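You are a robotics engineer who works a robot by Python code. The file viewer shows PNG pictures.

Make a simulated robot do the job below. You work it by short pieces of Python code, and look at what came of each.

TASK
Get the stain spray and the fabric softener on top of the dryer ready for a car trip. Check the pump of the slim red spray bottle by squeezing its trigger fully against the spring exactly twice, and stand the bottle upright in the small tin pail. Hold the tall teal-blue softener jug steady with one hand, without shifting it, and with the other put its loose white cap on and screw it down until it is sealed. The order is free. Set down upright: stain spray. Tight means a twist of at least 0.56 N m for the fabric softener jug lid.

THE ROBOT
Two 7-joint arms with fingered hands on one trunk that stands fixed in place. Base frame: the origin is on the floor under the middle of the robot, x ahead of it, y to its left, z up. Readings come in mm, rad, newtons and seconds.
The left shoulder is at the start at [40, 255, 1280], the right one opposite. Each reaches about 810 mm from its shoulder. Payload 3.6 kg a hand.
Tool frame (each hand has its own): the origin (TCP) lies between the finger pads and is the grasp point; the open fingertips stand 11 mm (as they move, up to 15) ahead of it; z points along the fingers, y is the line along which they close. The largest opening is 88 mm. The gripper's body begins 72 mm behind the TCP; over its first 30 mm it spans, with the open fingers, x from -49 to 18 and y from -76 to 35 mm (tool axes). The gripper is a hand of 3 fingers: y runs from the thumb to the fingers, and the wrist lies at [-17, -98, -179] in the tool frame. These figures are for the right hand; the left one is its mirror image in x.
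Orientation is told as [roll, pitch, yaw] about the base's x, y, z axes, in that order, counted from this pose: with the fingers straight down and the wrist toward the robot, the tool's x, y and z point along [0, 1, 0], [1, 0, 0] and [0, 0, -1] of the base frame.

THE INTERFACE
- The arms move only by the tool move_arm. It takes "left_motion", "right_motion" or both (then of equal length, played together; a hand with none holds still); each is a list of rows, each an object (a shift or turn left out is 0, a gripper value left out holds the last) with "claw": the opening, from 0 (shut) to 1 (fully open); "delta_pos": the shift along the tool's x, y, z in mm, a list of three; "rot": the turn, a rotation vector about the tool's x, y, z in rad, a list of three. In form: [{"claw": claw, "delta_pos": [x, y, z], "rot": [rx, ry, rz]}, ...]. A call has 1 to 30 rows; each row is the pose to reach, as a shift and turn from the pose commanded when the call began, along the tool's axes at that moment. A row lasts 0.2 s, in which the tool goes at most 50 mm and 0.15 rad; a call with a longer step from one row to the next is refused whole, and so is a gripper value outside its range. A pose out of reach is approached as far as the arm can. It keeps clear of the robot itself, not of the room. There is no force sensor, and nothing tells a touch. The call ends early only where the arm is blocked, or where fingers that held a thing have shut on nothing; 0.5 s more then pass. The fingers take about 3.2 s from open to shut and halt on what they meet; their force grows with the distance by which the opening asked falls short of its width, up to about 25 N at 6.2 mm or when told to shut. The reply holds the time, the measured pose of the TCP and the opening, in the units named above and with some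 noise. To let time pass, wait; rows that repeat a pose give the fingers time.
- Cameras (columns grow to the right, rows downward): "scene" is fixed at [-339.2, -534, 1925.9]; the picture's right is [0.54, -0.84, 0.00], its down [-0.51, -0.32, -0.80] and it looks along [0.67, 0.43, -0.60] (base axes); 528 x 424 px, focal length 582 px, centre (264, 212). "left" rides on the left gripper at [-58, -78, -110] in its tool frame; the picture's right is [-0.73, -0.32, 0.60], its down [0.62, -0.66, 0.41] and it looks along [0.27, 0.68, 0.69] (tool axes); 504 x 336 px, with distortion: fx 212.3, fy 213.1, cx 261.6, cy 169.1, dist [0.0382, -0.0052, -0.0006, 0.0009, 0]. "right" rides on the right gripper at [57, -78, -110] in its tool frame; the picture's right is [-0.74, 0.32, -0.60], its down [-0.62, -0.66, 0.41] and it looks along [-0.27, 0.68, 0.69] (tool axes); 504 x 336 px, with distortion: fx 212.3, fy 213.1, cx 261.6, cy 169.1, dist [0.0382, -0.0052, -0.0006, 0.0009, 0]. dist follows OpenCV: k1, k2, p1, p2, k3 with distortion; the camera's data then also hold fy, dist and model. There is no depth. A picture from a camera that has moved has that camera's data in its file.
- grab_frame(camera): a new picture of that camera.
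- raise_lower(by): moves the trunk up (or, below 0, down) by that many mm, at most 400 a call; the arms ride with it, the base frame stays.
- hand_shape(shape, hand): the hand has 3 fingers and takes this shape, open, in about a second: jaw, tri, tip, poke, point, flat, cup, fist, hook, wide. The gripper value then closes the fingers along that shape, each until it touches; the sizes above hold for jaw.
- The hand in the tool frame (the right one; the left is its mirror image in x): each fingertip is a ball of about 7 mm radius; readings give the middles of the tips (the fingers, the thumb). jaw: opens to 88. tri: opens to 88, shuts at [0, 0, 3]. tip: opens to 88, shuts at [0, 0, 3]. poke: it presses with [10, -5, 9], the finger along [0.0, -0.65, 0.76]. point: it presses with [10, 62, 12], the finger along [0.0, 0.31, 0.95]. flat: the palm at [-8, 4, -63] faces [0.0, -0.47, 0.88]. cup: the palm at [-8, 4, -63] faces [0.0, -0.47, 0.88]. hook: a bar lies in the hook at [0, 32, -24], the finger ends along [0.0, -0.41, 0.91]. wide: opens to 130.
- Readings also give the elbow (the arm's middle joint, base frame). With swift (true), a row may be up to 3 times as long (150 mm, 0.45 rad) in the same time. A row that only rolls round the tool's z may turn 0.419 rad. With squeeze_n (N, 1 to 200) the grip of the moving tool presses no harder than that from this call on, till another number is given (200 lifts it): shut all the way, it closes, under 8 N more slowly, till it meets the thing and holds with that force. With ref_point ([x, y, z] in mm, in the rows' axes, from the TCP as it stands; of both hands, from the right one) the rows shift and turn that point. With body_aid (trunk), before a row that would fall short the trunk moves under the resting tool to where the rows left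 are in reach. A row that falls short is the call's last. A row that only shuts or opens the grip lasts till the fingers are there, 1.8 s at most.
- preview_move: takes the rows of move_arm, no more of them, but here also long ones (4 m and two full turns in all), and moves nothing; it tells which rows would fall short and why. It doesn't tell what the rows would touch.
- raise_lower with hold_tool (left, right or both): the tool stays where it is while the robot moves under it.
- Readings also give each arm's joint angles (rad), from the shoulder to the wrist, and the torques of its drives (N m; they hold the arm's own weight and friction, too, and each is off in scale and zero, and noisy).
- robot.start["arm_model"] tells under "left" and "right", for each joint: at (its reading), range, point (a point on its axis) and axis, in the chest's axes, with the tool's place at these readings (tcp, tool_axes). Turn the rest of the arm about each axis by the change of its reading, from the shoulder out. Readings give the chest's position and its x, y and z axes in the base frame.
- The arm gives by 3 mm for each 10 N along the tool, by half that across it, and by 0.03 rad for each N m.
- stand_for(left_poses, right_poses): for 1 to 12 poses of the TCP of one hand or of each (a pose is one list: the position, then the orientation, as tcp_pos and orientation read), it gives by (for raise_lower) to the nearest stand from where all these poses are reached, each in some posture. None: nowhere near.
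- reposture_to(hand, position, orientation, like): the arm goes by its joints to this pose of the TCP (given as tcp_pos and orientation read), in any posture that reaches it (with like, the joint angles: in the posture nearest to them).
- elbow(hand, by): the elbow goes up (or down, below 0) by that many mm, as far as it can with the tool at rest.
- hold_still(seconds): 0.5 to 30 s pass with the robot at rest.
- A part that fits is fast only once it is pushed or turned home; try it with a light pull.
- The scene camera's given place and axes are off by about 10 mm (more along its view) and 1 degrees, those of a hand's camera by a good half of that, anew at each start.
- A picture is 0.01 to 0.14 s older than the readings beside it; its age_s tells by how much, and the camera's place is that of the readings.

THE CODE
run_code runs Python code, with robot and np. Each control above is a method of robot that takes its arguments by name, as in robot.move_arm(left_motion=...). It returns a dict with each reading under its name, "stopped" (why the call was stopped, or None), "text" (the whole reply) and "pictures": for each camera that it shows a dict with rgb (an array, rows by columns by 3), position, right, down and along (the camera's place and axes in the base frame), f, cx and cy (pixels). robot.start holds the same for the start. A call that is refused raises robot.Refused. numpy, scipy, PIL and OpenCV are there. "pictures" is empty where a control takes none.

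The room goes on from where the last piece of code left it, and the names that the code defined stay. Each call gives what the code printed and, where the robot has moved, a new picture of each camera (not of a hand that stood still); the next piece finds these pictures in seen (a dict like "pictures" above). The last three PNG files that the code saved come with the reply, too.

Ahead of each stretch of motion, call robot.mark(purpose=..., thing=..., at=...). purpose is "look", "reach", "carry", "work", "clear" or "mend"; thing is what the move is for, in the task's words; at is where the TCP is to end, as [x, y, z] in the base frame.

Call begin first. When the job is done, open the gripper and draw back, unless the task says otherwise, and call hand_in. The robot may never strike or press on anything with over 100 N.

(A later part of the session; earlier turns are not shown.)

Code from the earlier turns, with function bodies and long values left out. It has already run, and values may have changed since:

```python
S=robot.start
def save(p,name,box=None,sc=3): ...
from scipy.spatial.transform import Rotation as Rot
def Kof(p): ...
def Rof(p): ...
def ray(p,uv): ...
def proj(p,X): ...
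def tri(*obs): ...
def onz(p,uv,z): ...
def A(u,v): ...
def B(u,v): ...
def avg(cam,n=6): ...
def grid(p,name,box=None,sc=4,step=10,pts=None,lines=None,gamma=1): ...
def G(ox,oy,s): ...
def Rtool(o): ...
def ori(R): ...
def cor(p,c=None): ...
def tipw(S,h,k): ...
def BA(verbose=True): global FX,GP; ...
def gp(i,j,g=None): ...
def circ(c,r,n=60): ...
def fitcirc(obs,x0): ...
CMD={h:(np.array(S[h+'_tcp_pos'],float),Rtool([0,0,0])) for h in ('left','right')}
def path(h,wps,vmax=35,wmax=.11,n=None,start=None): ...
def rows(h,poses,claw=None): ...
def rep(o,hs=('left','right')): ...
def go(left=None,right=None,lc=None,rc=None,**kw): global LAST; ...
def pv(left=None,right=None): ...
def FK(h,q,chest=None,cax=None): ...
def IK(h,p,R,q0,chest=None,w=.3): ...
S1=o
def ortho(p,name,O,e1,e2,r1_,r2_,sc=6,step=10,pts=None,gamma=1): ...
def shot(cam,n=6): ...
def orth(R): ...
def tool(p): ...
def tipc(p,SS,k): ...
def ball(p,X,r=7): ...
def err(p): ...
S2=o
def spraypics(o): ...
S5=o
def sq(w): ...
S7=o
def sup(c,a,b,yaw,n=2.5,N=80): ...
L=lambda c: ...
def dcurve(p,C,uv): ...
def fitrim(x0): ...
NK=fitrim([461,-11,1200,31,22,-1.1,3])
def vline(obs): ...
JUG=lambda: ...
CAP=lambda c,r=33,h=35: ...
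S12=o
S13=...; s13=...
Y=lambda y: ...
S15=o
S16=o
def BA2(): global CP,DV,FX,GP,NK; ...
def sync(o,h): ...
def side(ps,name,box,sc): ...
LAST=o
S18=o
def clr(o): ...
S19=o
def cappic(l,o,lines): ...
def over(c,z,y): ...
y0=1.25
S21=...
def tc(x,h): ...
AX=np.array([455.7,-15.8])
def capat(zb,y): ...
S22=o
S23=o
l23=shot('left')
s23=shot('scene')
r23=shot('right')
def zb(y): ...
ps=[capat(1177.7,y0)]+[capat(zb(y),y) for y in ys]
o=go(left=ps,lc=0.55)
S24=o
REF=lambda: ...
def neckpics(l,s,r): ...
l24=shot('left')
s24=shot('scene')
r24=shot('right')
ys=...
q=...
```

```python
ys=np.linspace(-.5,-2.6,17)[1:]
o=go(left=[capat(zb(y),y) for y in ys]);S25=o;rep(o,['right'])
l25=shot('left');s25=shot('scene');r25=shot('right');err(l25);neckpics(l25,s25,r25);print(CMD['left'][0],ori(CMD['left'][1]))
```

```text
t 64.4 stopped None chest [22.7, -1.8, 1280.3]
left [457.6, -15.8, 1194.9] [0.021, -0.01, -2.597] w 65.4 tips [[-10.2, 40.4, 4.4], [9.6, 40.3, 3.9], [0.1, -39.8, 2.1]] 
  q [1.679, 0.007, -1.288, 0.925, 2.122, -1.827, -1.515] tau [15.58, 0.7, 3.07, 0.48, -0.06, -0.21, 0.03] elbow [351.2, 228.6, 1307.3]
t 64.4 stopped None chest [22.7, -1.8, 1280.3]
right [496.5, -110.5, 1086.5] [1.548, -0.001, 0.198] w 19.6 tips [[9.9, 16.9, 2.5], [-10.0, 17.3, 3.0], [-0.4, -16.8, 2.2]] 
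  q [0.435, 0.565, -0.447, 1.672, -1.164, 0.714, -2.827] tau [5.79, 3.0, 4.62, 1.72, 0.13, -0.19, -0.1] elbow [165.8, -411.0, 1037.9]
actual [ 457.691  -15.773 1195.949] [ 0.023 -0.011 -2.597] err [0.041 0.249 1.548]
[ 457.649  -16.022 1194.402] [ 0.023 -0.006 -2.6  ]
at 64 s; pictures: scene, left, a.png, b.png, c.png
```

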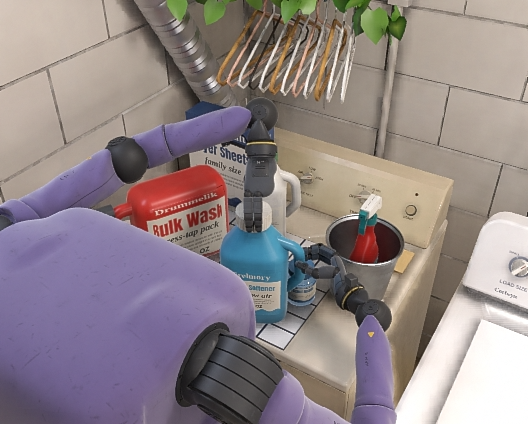

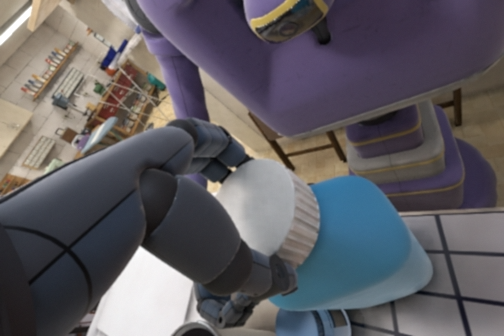

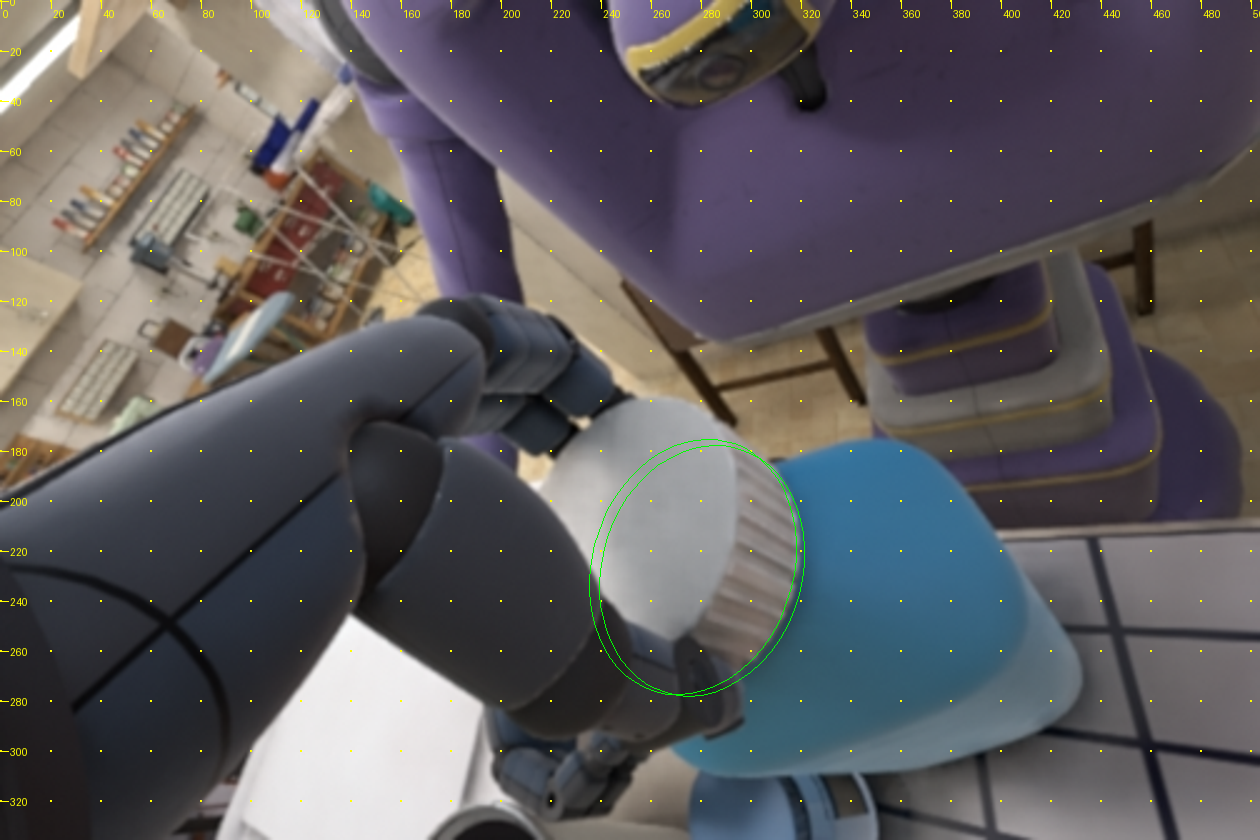

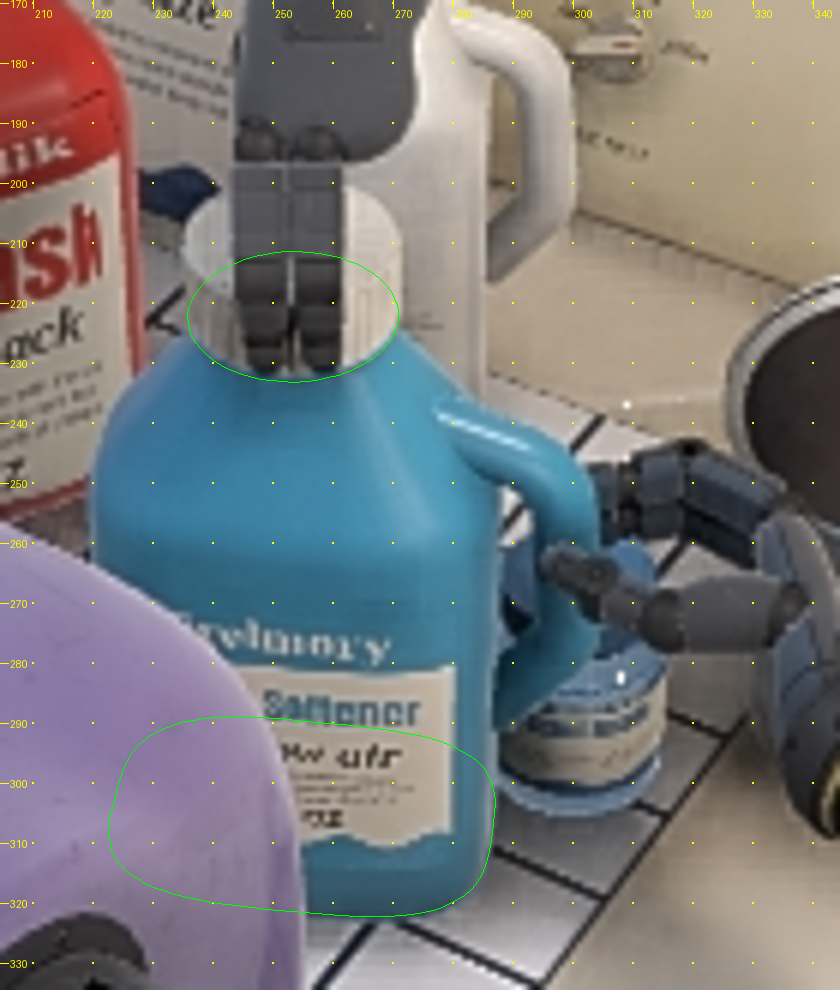

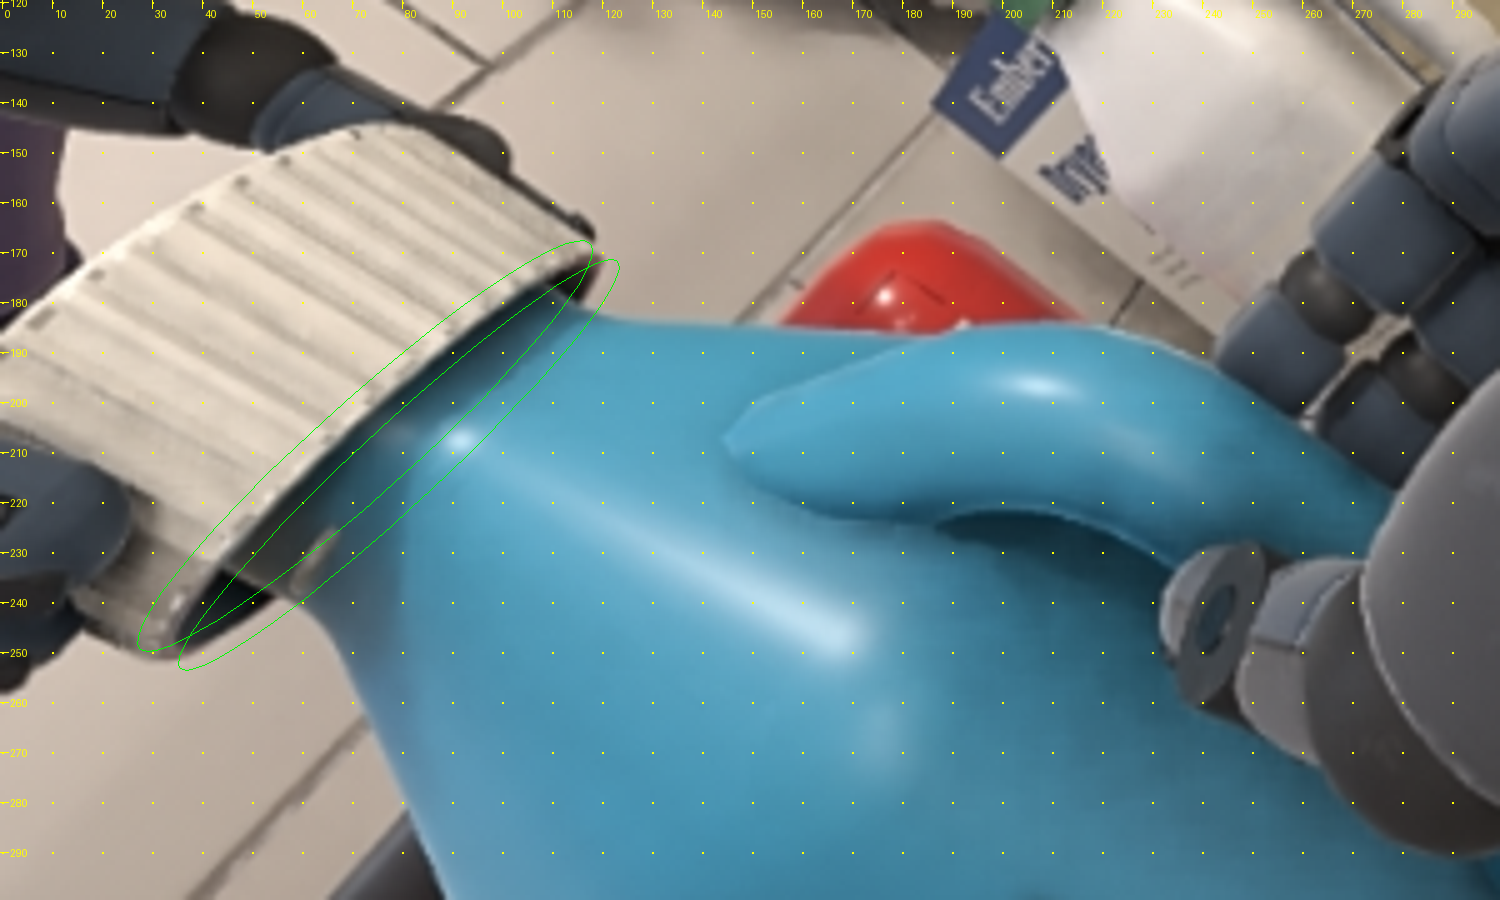

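```python
pc,Rn=CMD['left']
A3=np.array([455.7,-15.7,1197.])
ps=[(pc+[0,0,.8],Rn),(pc+[0,0,.8],Rn),(A3,Y(-2.55))];ws=[66,86,86]
y1=1.1
uu=np.arange(1,14)/13;uu=.6*uu+.4*(3*uu**2-2*uu**3)
for y in -2.55+(y1+2.55)*uu: ps.append((A3,Y(y)));ws.append(86)
cin2=np.array([0,1.2,0])
def cap2(y,dz=0): return (A3+[0,0,dz-.53*(y1-y)]-Y(y)@cin2,Y(y))
ps+=[cap2(y1),cap2(y1)];ws+=[80,48]
o=pv(left=ps)
if 'every row is in reach' in o['text']:
    robot.mark(purpose='work',thing='regrip the white cap to screw it further',at=[455.5,-16.5,1197])
    o=go(left=ps,lc=[w/88 for w in ws]);S26=o;rep(o,['right'])
    l26=shot('left');s26=shot('scene');r26=shot('right');err(l26);neckpics(l26,s26,r26);print(CMD['left'][0],ori(CMD['left'][1]))
```

```text
left hand would fall short: row 14, 15, 16, 17, 18 (row 14: joint 5, 6 at its end (1 is at the shoulder); short by 1.0 mm and 2.409 rad; another posture of the arm reaches the last pose; with body_aid the robot looks for a place from which the rows are in reach)
left fingertips at the last pose, as now bent (base frame): [[482.0, 15.0, 1193.0], [464.0, 24.0, 1193.0], [436.0, -52.0, 1194.0]]
at 64 s; pictures: scene
```

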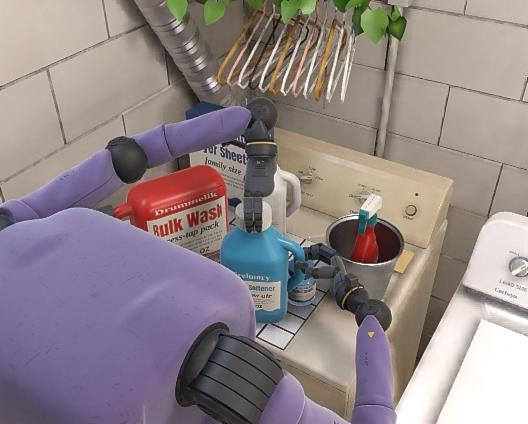

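```python
def rows(h,poses,claw=None):
    p0,Ra=CMD[h];out=[];prev=np.zeros(3)
    for i,(p,R) in enumerate(poses):
        v=Rot.from_matrix(Ra.T@R).as_rotvec();a=np.linalg.norm(v)
        if a>1e-6:
            v2=v*(1-2*np.pi/a)
            if np.linalg.norm(v2-prev)<np.linalg.norm(v-prev): v=v2
        prev=v
        r={'delta_pos':[float(x) for x in Ra.T@(np.array(p)-p0)],'rot':[float(x) for x in v]}
        c=claw if (claw is None or np.isscalar(claw)) else claw[i]
        if c is not None: r['claw']=float(c)
        out.append(r)
    return out
print(np.array([r['rot'] for r in rows('left',ps)]))
o=pv(left=ps)
```

```text
[[ 0.     0.     0.   ]
 [ 0.     0.     0.   ]
 [ 0.007 -0.023 -0.05 ]
 [ 0.009 -0.022 -0.243]
 [ 0.011 -0.021 -0.48 ]
 [ 0.014 -0.02  -0.753]
 [ 0.018 -0.018 -1.053]
 [ 0.021 -0.015 -1.374]
 [ 0.024 -0.012 -1.707]
 [ 0.027 -0.008 -2.043]
 [ 0.03  -0.004 -2.376]
 [ 0.033  0.001 -2.696]
 [ 0.035  0.007 -2.997]
 [ 0.037  0.012 -3.27 ]
 [ 0.039  0.018 -3.507]
 [ 0.039  0.023 -3.7  ]
 [ 0.039  0.023 -3.7  ]
 [ 0.039  0.023 -3.7  ]]
every row is in reach
left fingertips at the last pose, as now bent (base frame): [[482.0, 15.0, 1193.0], [464.0, 24.0, 1193.0], [436.0, -52.0, 1194.0]]
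at 64 s; pictures: scene
```

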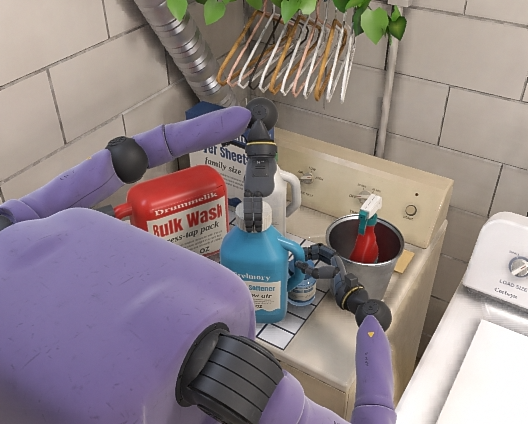

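```python
robot.mark(purpose='work',thing='regrip the white cap to screw it further',at=[455.5,-16.5,1197])
o=go(left=[(pc,Rn),(A3,Y(-2.55))],lc=1.0)
ps=[];ws=[]
uu=np.arange(1,17)/16;uu=.6*uu+.4*(3*uu**2-2*uu**3)
for y in -2.55+(y1+2.55)*uu: ps.append((A3,Y(y)));ws.append(88)
ps+=[cap2(y1),cap2(y1)];ws+=[83,48]
if not o['stopped'] and o['left_width']>80:
    o=go(left=ps,lc=[w/88 for w in ws]);S26=o;rep(o,['right'])
l26=shot('left');s26=shot('scene');r26=shot('right');err(l26);neckpics(l26,s26,r26);print(CMD['left'][0],ori(CMD['left'][1]))
```

```text
t 66.0 stopped None chest [23.0, -1.7, 1280.3]
left [456.1, -14.9, 1196.4] [0.002, 0.003, -2.553] w 88.0 tips [[-10.0, 50.9, 4.4], [9.9, 51.2, 4.2], [0.4, -51.6, 1.1]] 
  q [1.681, 0.017, -1.293, 0.953, 2.117, -1.808, -1.456] tau [18.52, 0.83, 4.58, 0.26, 0.42, 0.04, 0.07] elbow [352.7, 229.7, 1308.2]
t 70.6 stopped None chest [23.3, -1.9, 1278.8]
left [454.6, -16.5, 1196.6] [0.005, 0.0, 1.097] w 67.1 tips [[-9.3, 43.2, 3.4], [9.3, 43.4, 3.8], [0.1, -39.3, 2.8]] 
  q [2.023, -0.131, -1.724, 1.346, 1.611, -1.99, 2.456] tau [15.8, 2.41, 4.12, -3.03, -0.5, -0.33, 0.05] elbow [322.2, 185.4, 1398.3]
t 70.6 stopped None chest [23.3, -1.9, 1278.8]
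right [496.7, -110.7, 1086.5] [1.55, -0.001, 0.198] w 19.1 tips [[9.9, 16.9, 2.5], [-10.0, 17.3, 3.0], [0.1, -17.2, 2.1]] 
  q [0.436, 0.565, -0.449, 1.674, -1.166, 0.712, -2.824] tau [5.05, 2.74, 4.53, 1.61, 0.14, 0.01, -0.15] elbow [166.4, -410.2, 1040.6]
actual [ 453.828  -17.95  1196.26 ] [ 0.004 -0.001  1.097] err [-1.327 -1.18  -0.74 ]
[ 455.156  -16.769 1197.   ] [0.  0.  1.1]
at 71 s; pictures: scene, left, a.png, b.png, c.png
```

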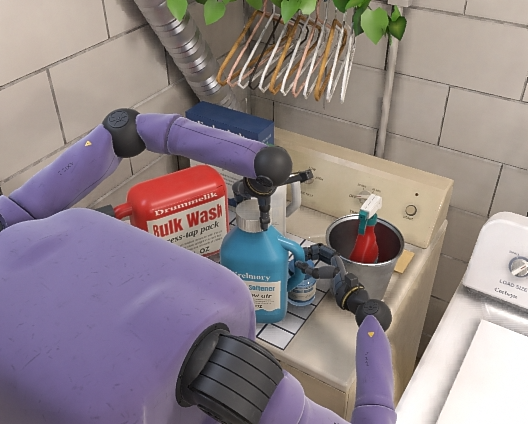

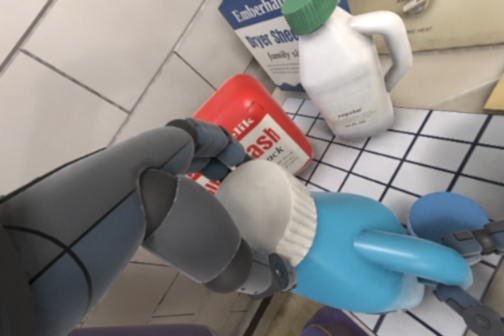

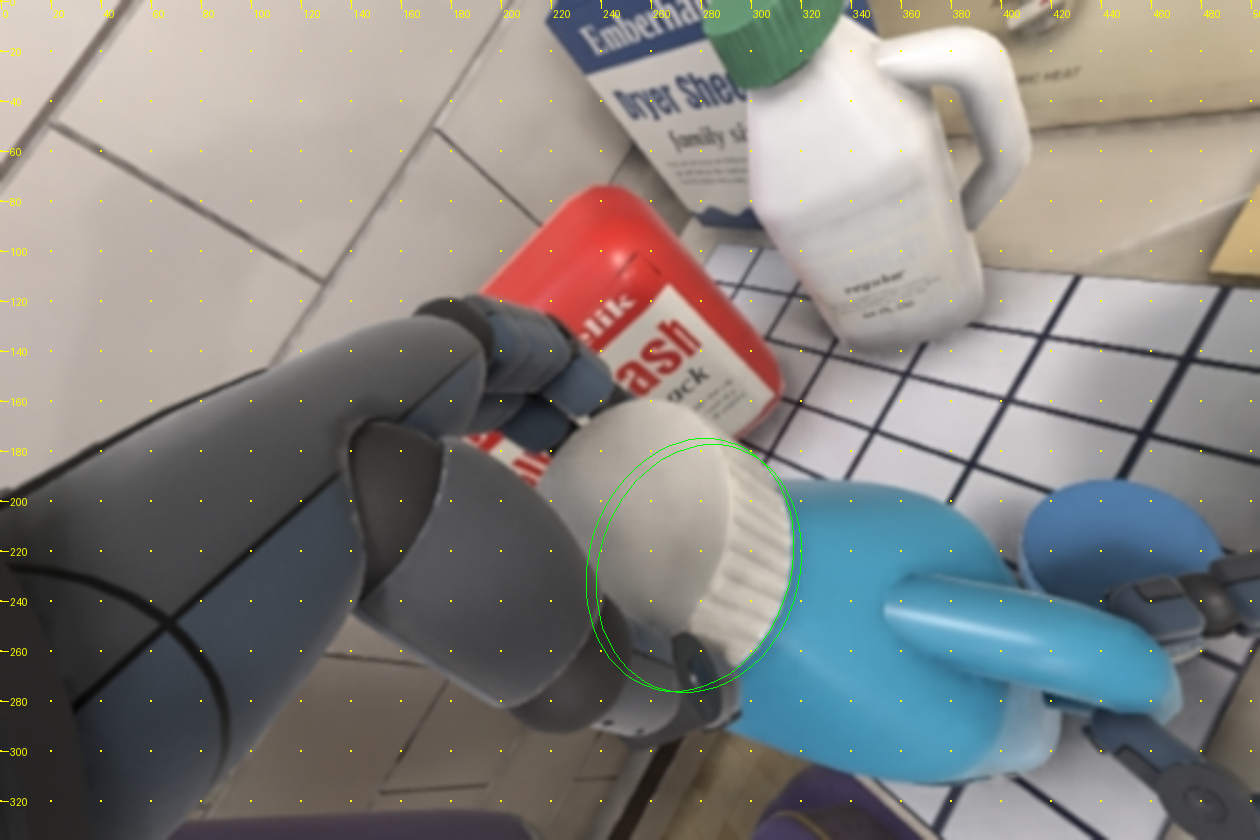

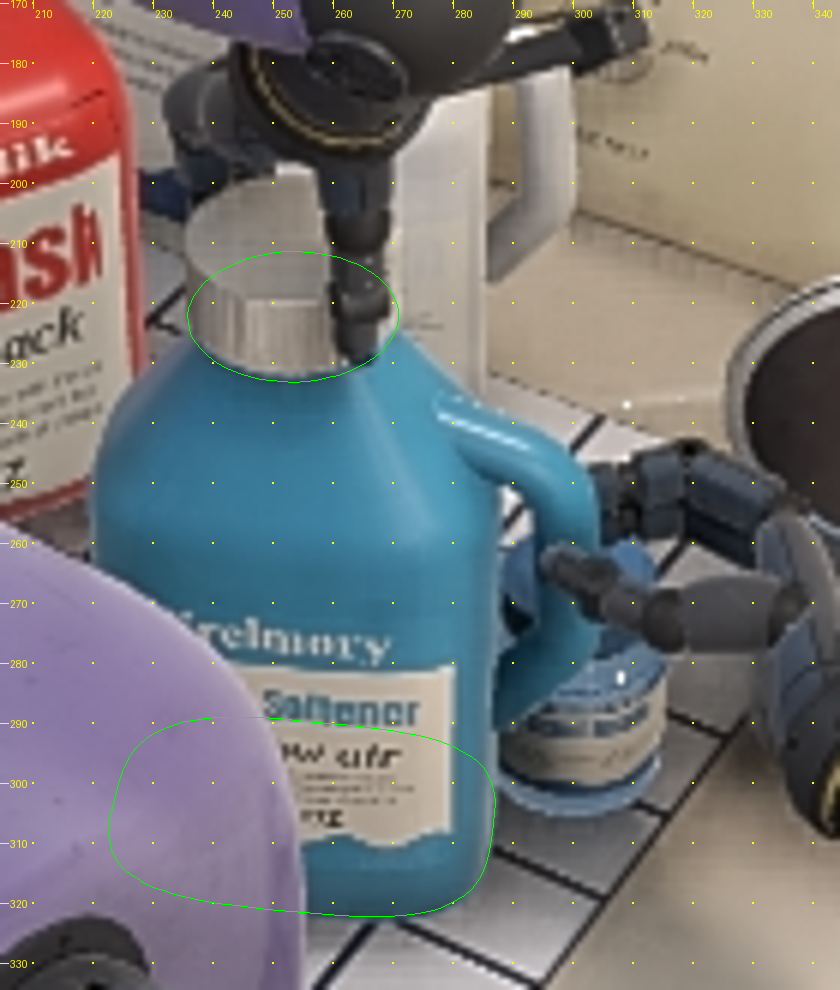

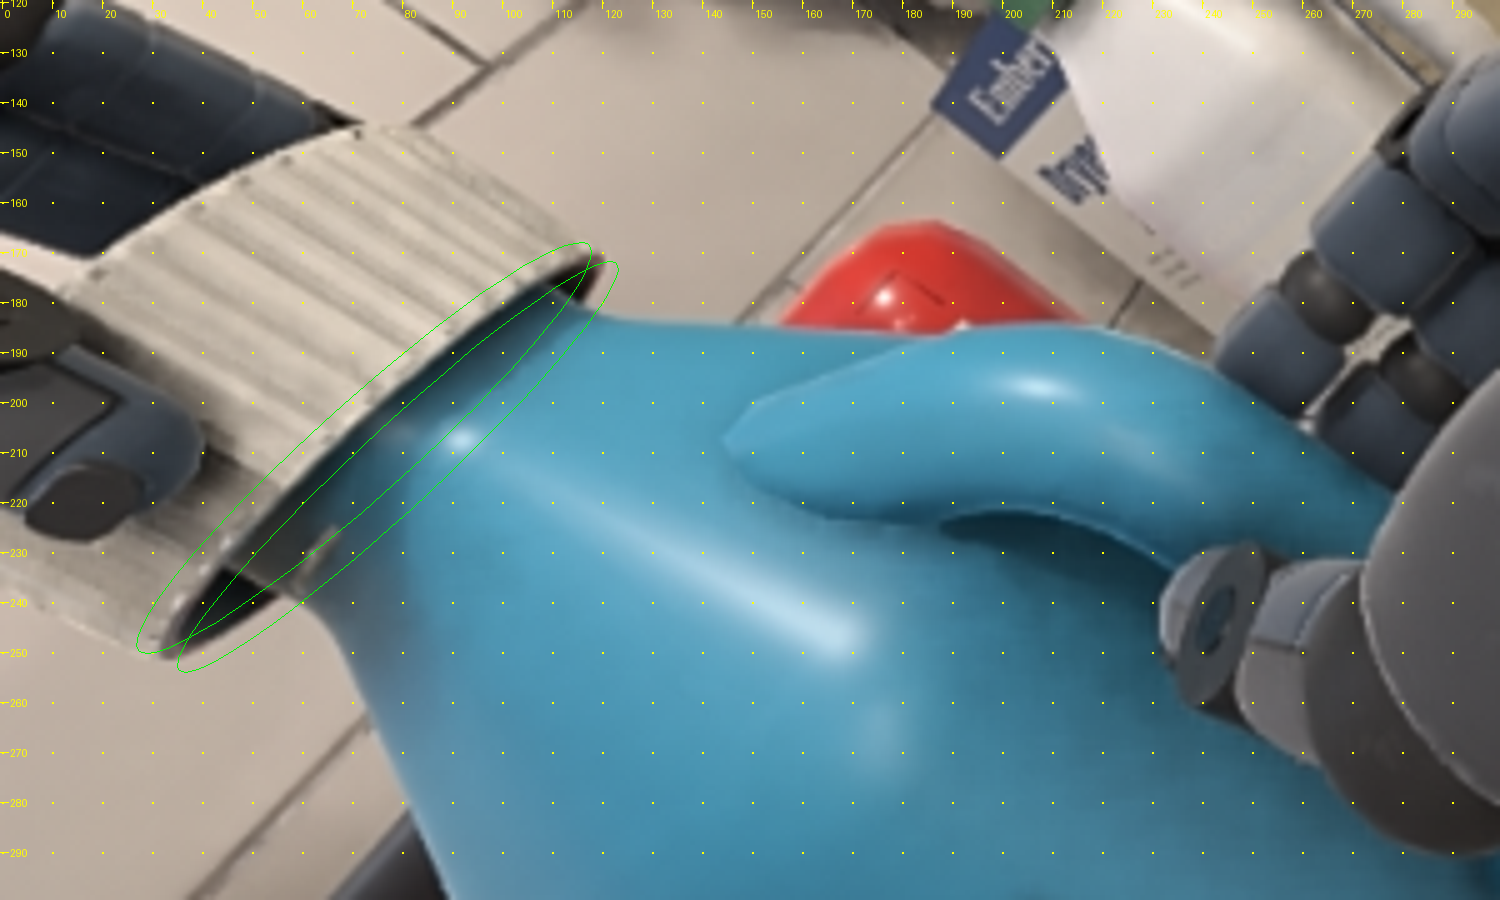

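```python
def Jac(h,o):
    p,R,P,Ax=FK(h,o[h+'_joint angles'],o['chest position'],o['chest axes'])
    return np.c_[np.cross(Ax,(p-P)/1000),Ax],p,R,P,Ax
def gfeat(h,o):
    J,p,R,P,Ax=Jac(h,o);up=np.array([0,0,1.]);F=[]
    for X,k in ((P[5],7),(P[3],3),(P[4],4)):
        f=(Ax*np.cross((X-P)/1000,up)).sum(1);f[k:]=0;F.append(f)
    for j in range(3): F.append((Ax*np.cross(R[:,j],up)).sum(1))
    return np.c_[np.array(F).T,np.eye(7)]
SG=np.array([.8,.6,.6,.45,.1,.1,.04])
def gfit(h,samples):
    X=np.vstack([gfeat(h,o)/SG[:,None] for o in samples]);y=np.concatenate([np.array(o[h+'_joint torques'])/SG for o in samples])
    reg=np.c_[np.zeros((7,6)),np.diag(1/(2*SG))]
    w=np.linalg.lstsq(np.vstack([X,reg]),np.r_[y,np.zeros(7)],rcond=None)[0];print(w,((X@w-y).reshape(-1,7)*SG).std(0));return w
GW={'left':gfit('left',[S,S15,S16,S18,S19,S21,S22]),'right':gfit('right',[S,S1,S2,S5,S7,S12,S13])}
def wrench(h,o):
    J=Jac(h,o)[0];d=np.array(o[h+'_joint torques'])-gfeat(h,o)@GW[h]
    Aw=np.vstack([J/SG[:,None],np.diag(1/np.array([15,15,15,.3,.3,3]))])
    w=np.linalg.lstsq(Aw,np.r_[d/SG,np.zeros(6)],rcond=None)[0];sd=np.sqrt(np.diag(np.linalg.inv(Aw.T@Aw)))
    print(h,'dtau',d,'wrench',w,'sdMz',round(sd[5],2));return w
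for x in (S23,S24,S25,S26): wrench('left',x)
ycur=y1;HIST=[(y1,S26,l26,s26,r26)]
def turn(dy,step=.14):
    global ycur
    n=int(np.ceil(dy/step));ys=np.linspace(ycur,ycur-dy,n+1)[1:]
    o=go(left=[cap2(y,-.5) for y in ys],lc=0.3);ycur-=dy;rep(o,['right'])
    l,s,r=shot('left'),shot('scene'),shot('right');err(l);neckpics(l,s,r)
    print('cmd yaw',ycur,'lag',o['left_orientation'][2]-ycur,'total turn',(3.85+y1-ycur)/2/np.pi);wrench('left',o);wrench('right',o)
    HIST.append((ycur,o,l,s,r))
    side([HIST[0][2],HIST[-2][2],l],'a.png',(250,160,330,300),6)
    return o
robot.mark(purpose='work',thing='screw the white cap tight',at=[455.7,-15.7,1195.5])
o=turn(.95)
```

```text
[11.025 10.79  18.75  -0.112  0.369 -1.157  1.962  0.256 -0.472 -0.36  -0.177  0.033 -0.025] [0.396 0.505 0.155 0.229 0.045 0.054 0.022]
[14.217 20.278 -2.962  0.045  0.371  0.484 -1.714  0.     1.861 -0.825  0.051  0.108 -0.066] [0.226 0.212 0.341 0.124 0.048 0.034 0.061]
left dtau [-0.479 -1.452 -0.259 -0.56   0.174  0.24  -0.002] wrench [ 0.425 -2.423 -0.88   0.211  0.139  0.155] sdMz 0.15
left dtau [-1.361 -0.739 -1.539  0.28   0.375  0.04  -0.078] wrench [ 0.446 -0.918 -3.954  0.     0.12  -0.127] sdMz 0.12
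left dtau [-2.232  0.196 -0.907  0.125 -0.213 -0.158 -0.037] wrench [-1.043  0.837 -4.251 -0.115  0.043  0.006] sdMz 0.15
left dtau [ 0.593 -0.691 -0.324 -0.598 -0.022 -0.133  0.009] wrench [ 0.282 -0.867  0.889  0.201  0.086  0.119] sdMz 0.15
t 72.4 stopped None chest [23.3, -0.6, 1279.6]
left [457.6, -12.4, 1196.1] [0.006, -0.004, 0.18] w 64.3 tips [[-9.3, 43.2, 3.4], [9.3, 43.4, 3.8], [-6.4, -37.6, 3.1]] 
  q [2.065, 0.148, -1.717, 1.778, 1.344, -1.555, 1.799] tau [14.15, -0.75, 6.54, 0.5, 0.22, 1.21, -0.48] elbow [322.9, 273.5, 1412.1]
t 72.4 stopped None chest [23.3, -0.6, 1279.6]
right [494.0, -113.0, 1084.5] [1.548, 0.001, 0.2] w 18.3 tips [[9.2, 14.1, 2.4], [-9.5, 13.7, 1.6], [0.0, -18.8, 1.7]] 
  q [0.433, 0.571, -0.445, 1.676, -1.162, 0.717, -2.824] tau [5.76, 2.75, 4.44, 1.07, -0.14, -0.73, -0.09] elbow [164.7, -411.7, 1038.5]
actual [ 455.583  -11.673 1196.514] [ 0.008 -0.006  0.178] err [1.07  4.206 0.517]
cmd yaw 0.15000000000000013 lag 0.02999999999999986 total turn 0.7639437268410976
left dtau [-0.547 -2.82   1.349  3.032  0.764  1.169 -0.527] wrench [-6.022 -2.732 -0.932 -0.119 -0.216 -0.733] sdMz 0.14
right dtau [-0.246 -0.039 -0.653 -1.412 -0.567 -0.638 -0.02 ] wrench [ 4.005  2.424 -2.631 -0.006  0.013 -0.239] sdMz 0.58
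at 72 s; pictures: scene, left, b.png, c.png, a.png
```

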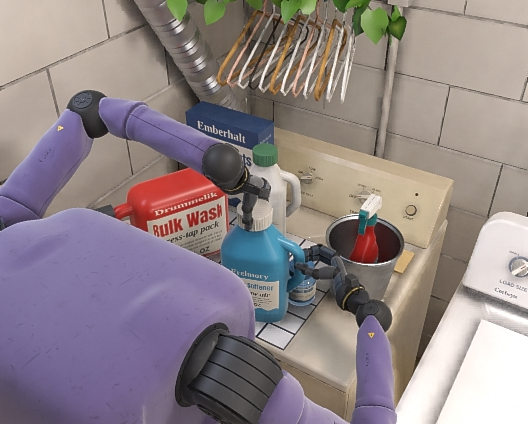

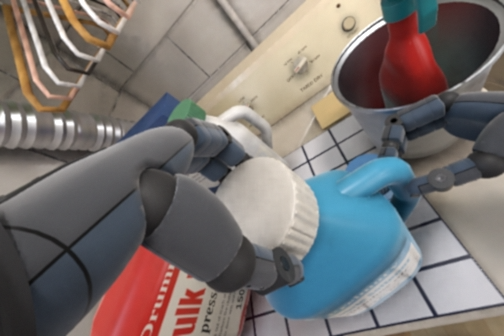

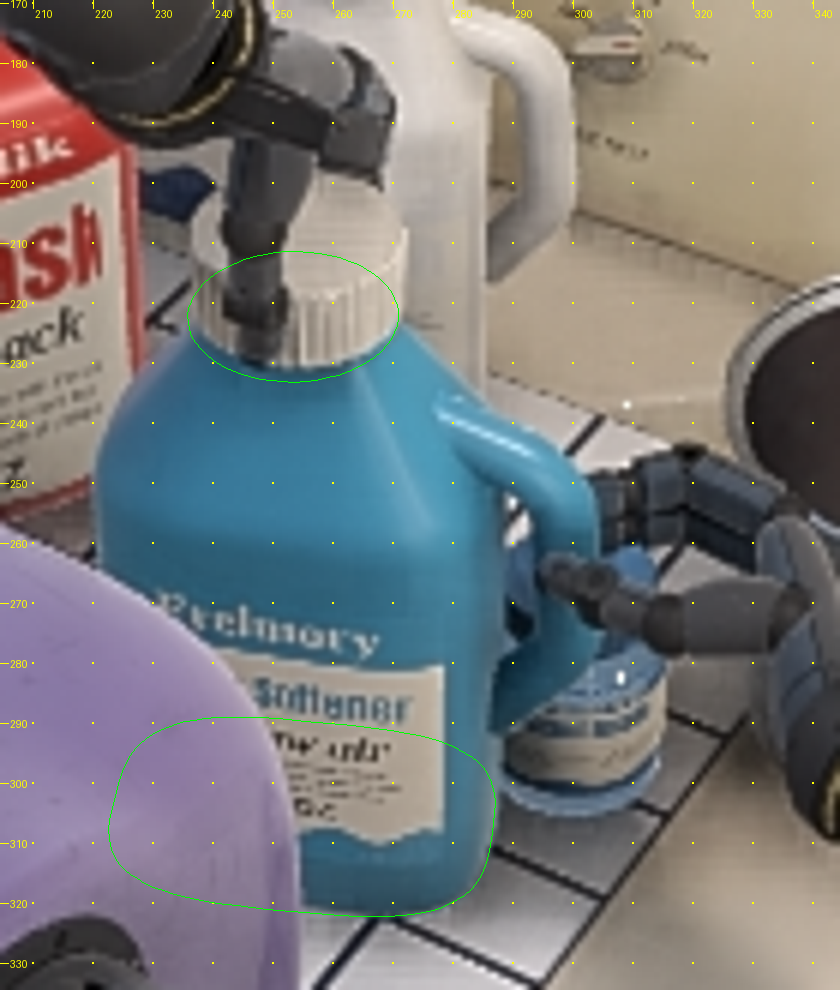

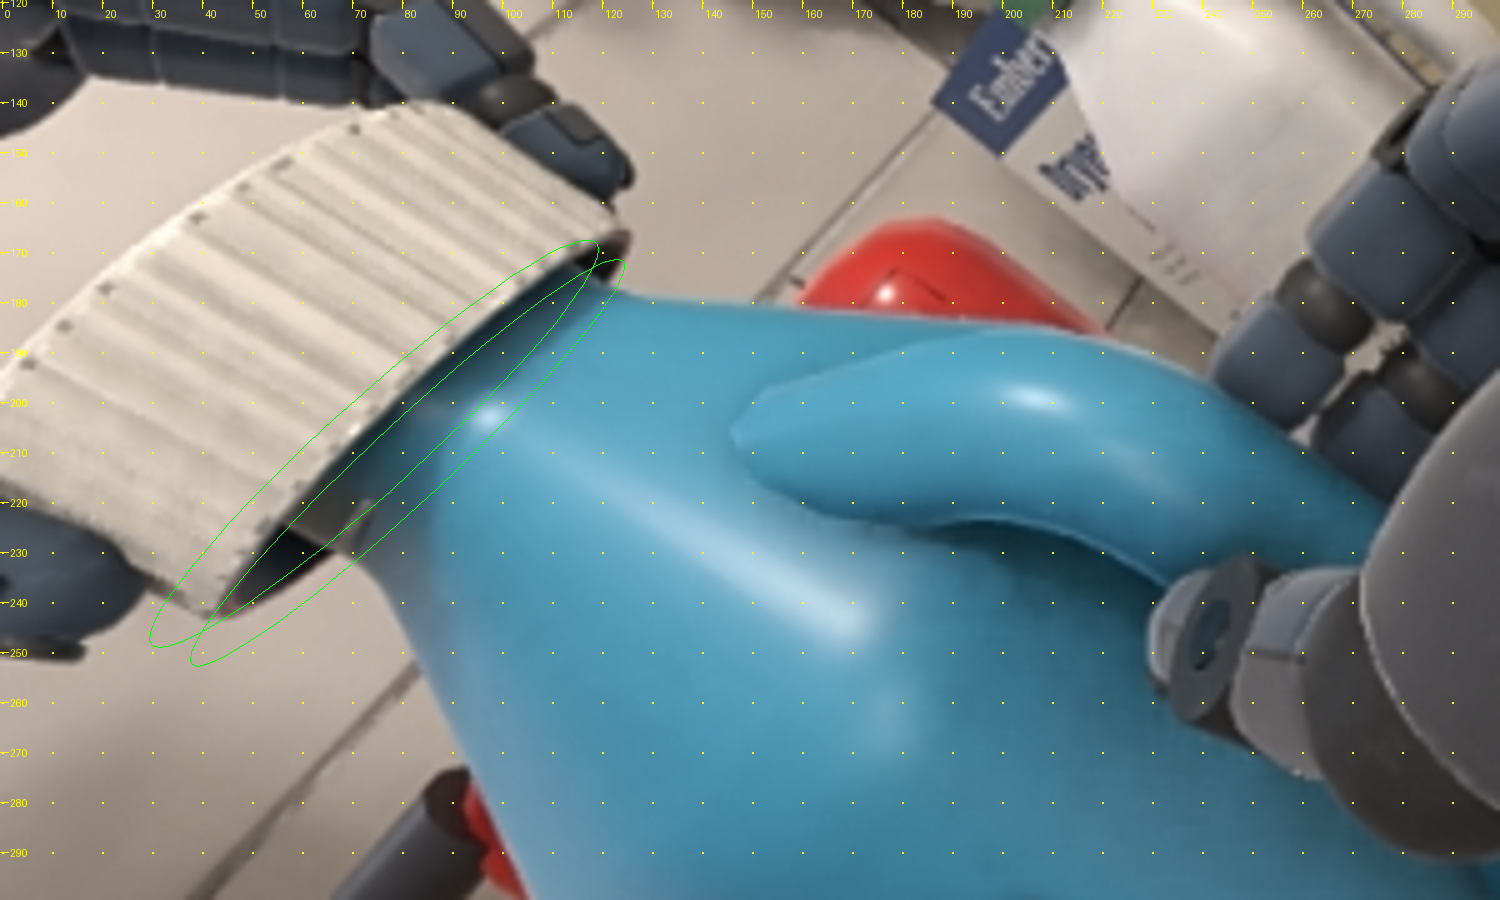

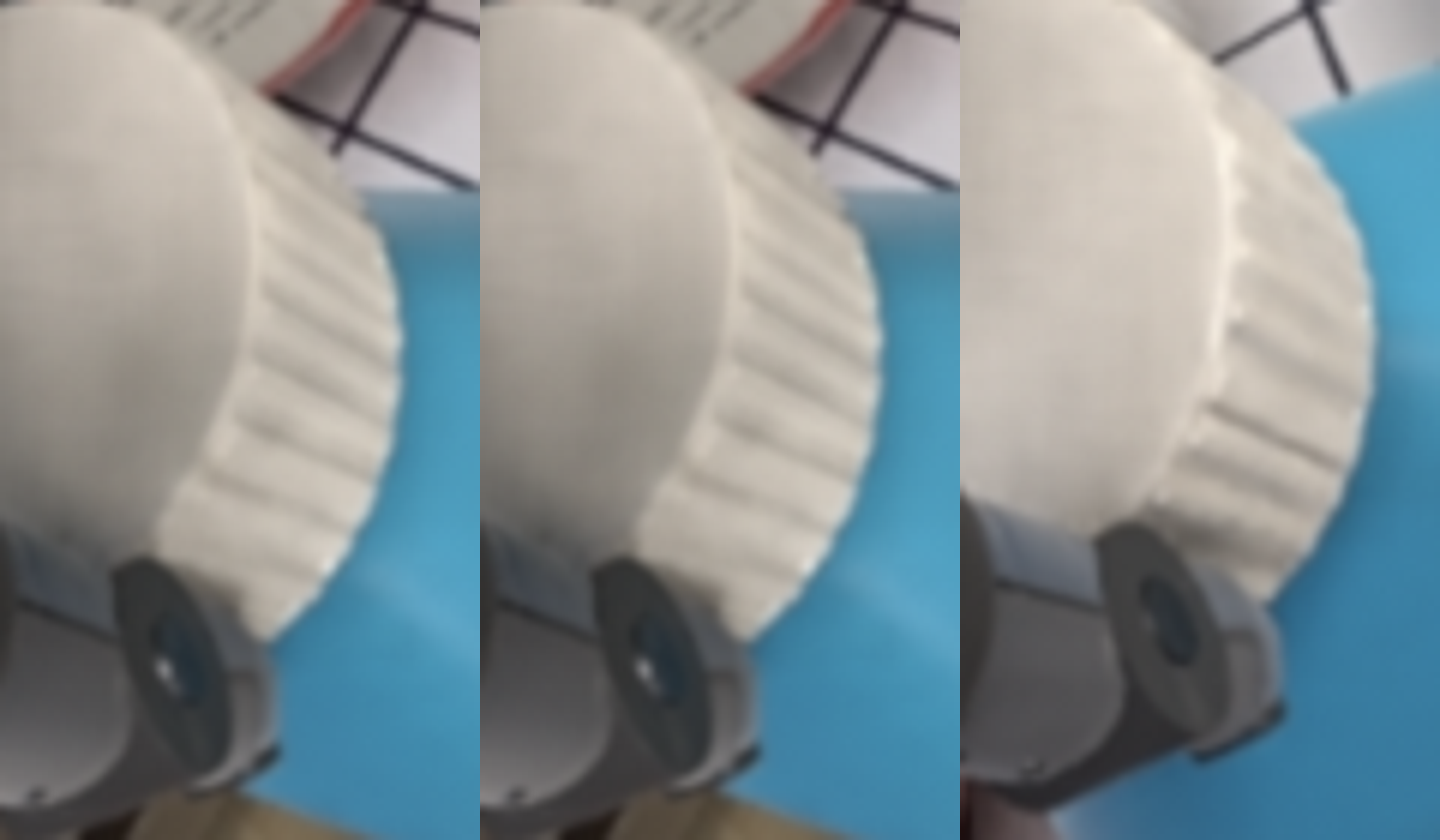

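```python
S27=o;_,_,l27,s27,r27=HIST[-1]
for x in (S21,S22,S23,S24,S25,S26,S27):
    J,p,R,P,Ax=Jac('left',x);print(p-np.array(x['left_tcp_pos']),ori(R),x['left_orientation'])
print(Jac('left',S27)[0]);print(Jac('right',S27)[0])
side([s13,s26,s27],'a.png',(215,195,315,330),6)
side([r26,r27],'b.png',(20,140,370,336),2.8)
grid(cor(l27),'c.png',(240,130,504,336),5,10,lines=[sup([NK[0],NK[1],z],75,51,NK[5],3.2) for z in (925,1100)])
```

```text
[-2.772  0.756  2.855] [-0.004 -0.001  1.244] [0.0, -0.001, 1.245]
[-5.044  1.524  2.935] [ 0.02  -0.009  1.252] [0.024, -0.008, 1.254]
[-4.34   2.03   1.087] [ 0.019 -0.012  1.254] [0.022, -0.009, 1.253]
[-4.542  0.403  2.002] [ 0.024 -0.013 -0.499] [0.023, -0.013, -0.501]
[-4.914  0.231  3.112] [ 0.024 -0.009 -2.596] [0.021, -0.01, -2.597]
[-4.26  -0.628  1.626] [-0.002 -0.001  1.097] [0.005, 0.0, 1.097]
[-4.62   0.577  2.541] [ 0.004 -0.01   0.179] [0.006, -0.004, 0.18]
[[ 0.081  0.     0.414 -0.    -1.     0.   ]
 [ 0.241  0.339  0.114 -0.428  0.     0.904]
 [-0.101 -0.247  0.299 -0.894 -0.147 -0.424]
 [-0.287 -0.032 -0.134  0.404  0.144 -0.903]
 [-0.176  0.015 -0.1   -0.006  0.988  0.155]
 [-0.014 -0.202 -0.01  -0.8    0.088 -0.593]
 [ 0.018 -0.027  0.01  -0.6   -0.112  0.792]]
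[[ 0.192  0.     0.452 -0.    -1.     0.   ]
 [ 0.053 -0.346 -0.132 -0.928  0.    -0.372]
 [ 0.215 -0.293  0.289  0.313 -0.541 -0.781]
 [-0.221  0.19   0.314  0.218 -0.759  0.613]
 [-0.034  0.001  0.148  0.886  0.417  0.201]
 [-0.182  0.06  -0.066 -0.288  0.157  0.945]
 [ 0.015 -0.007  0.03   0.43   0.903 -0.018]]
at 72 s; pictures: a.png, b.png, c.png
```

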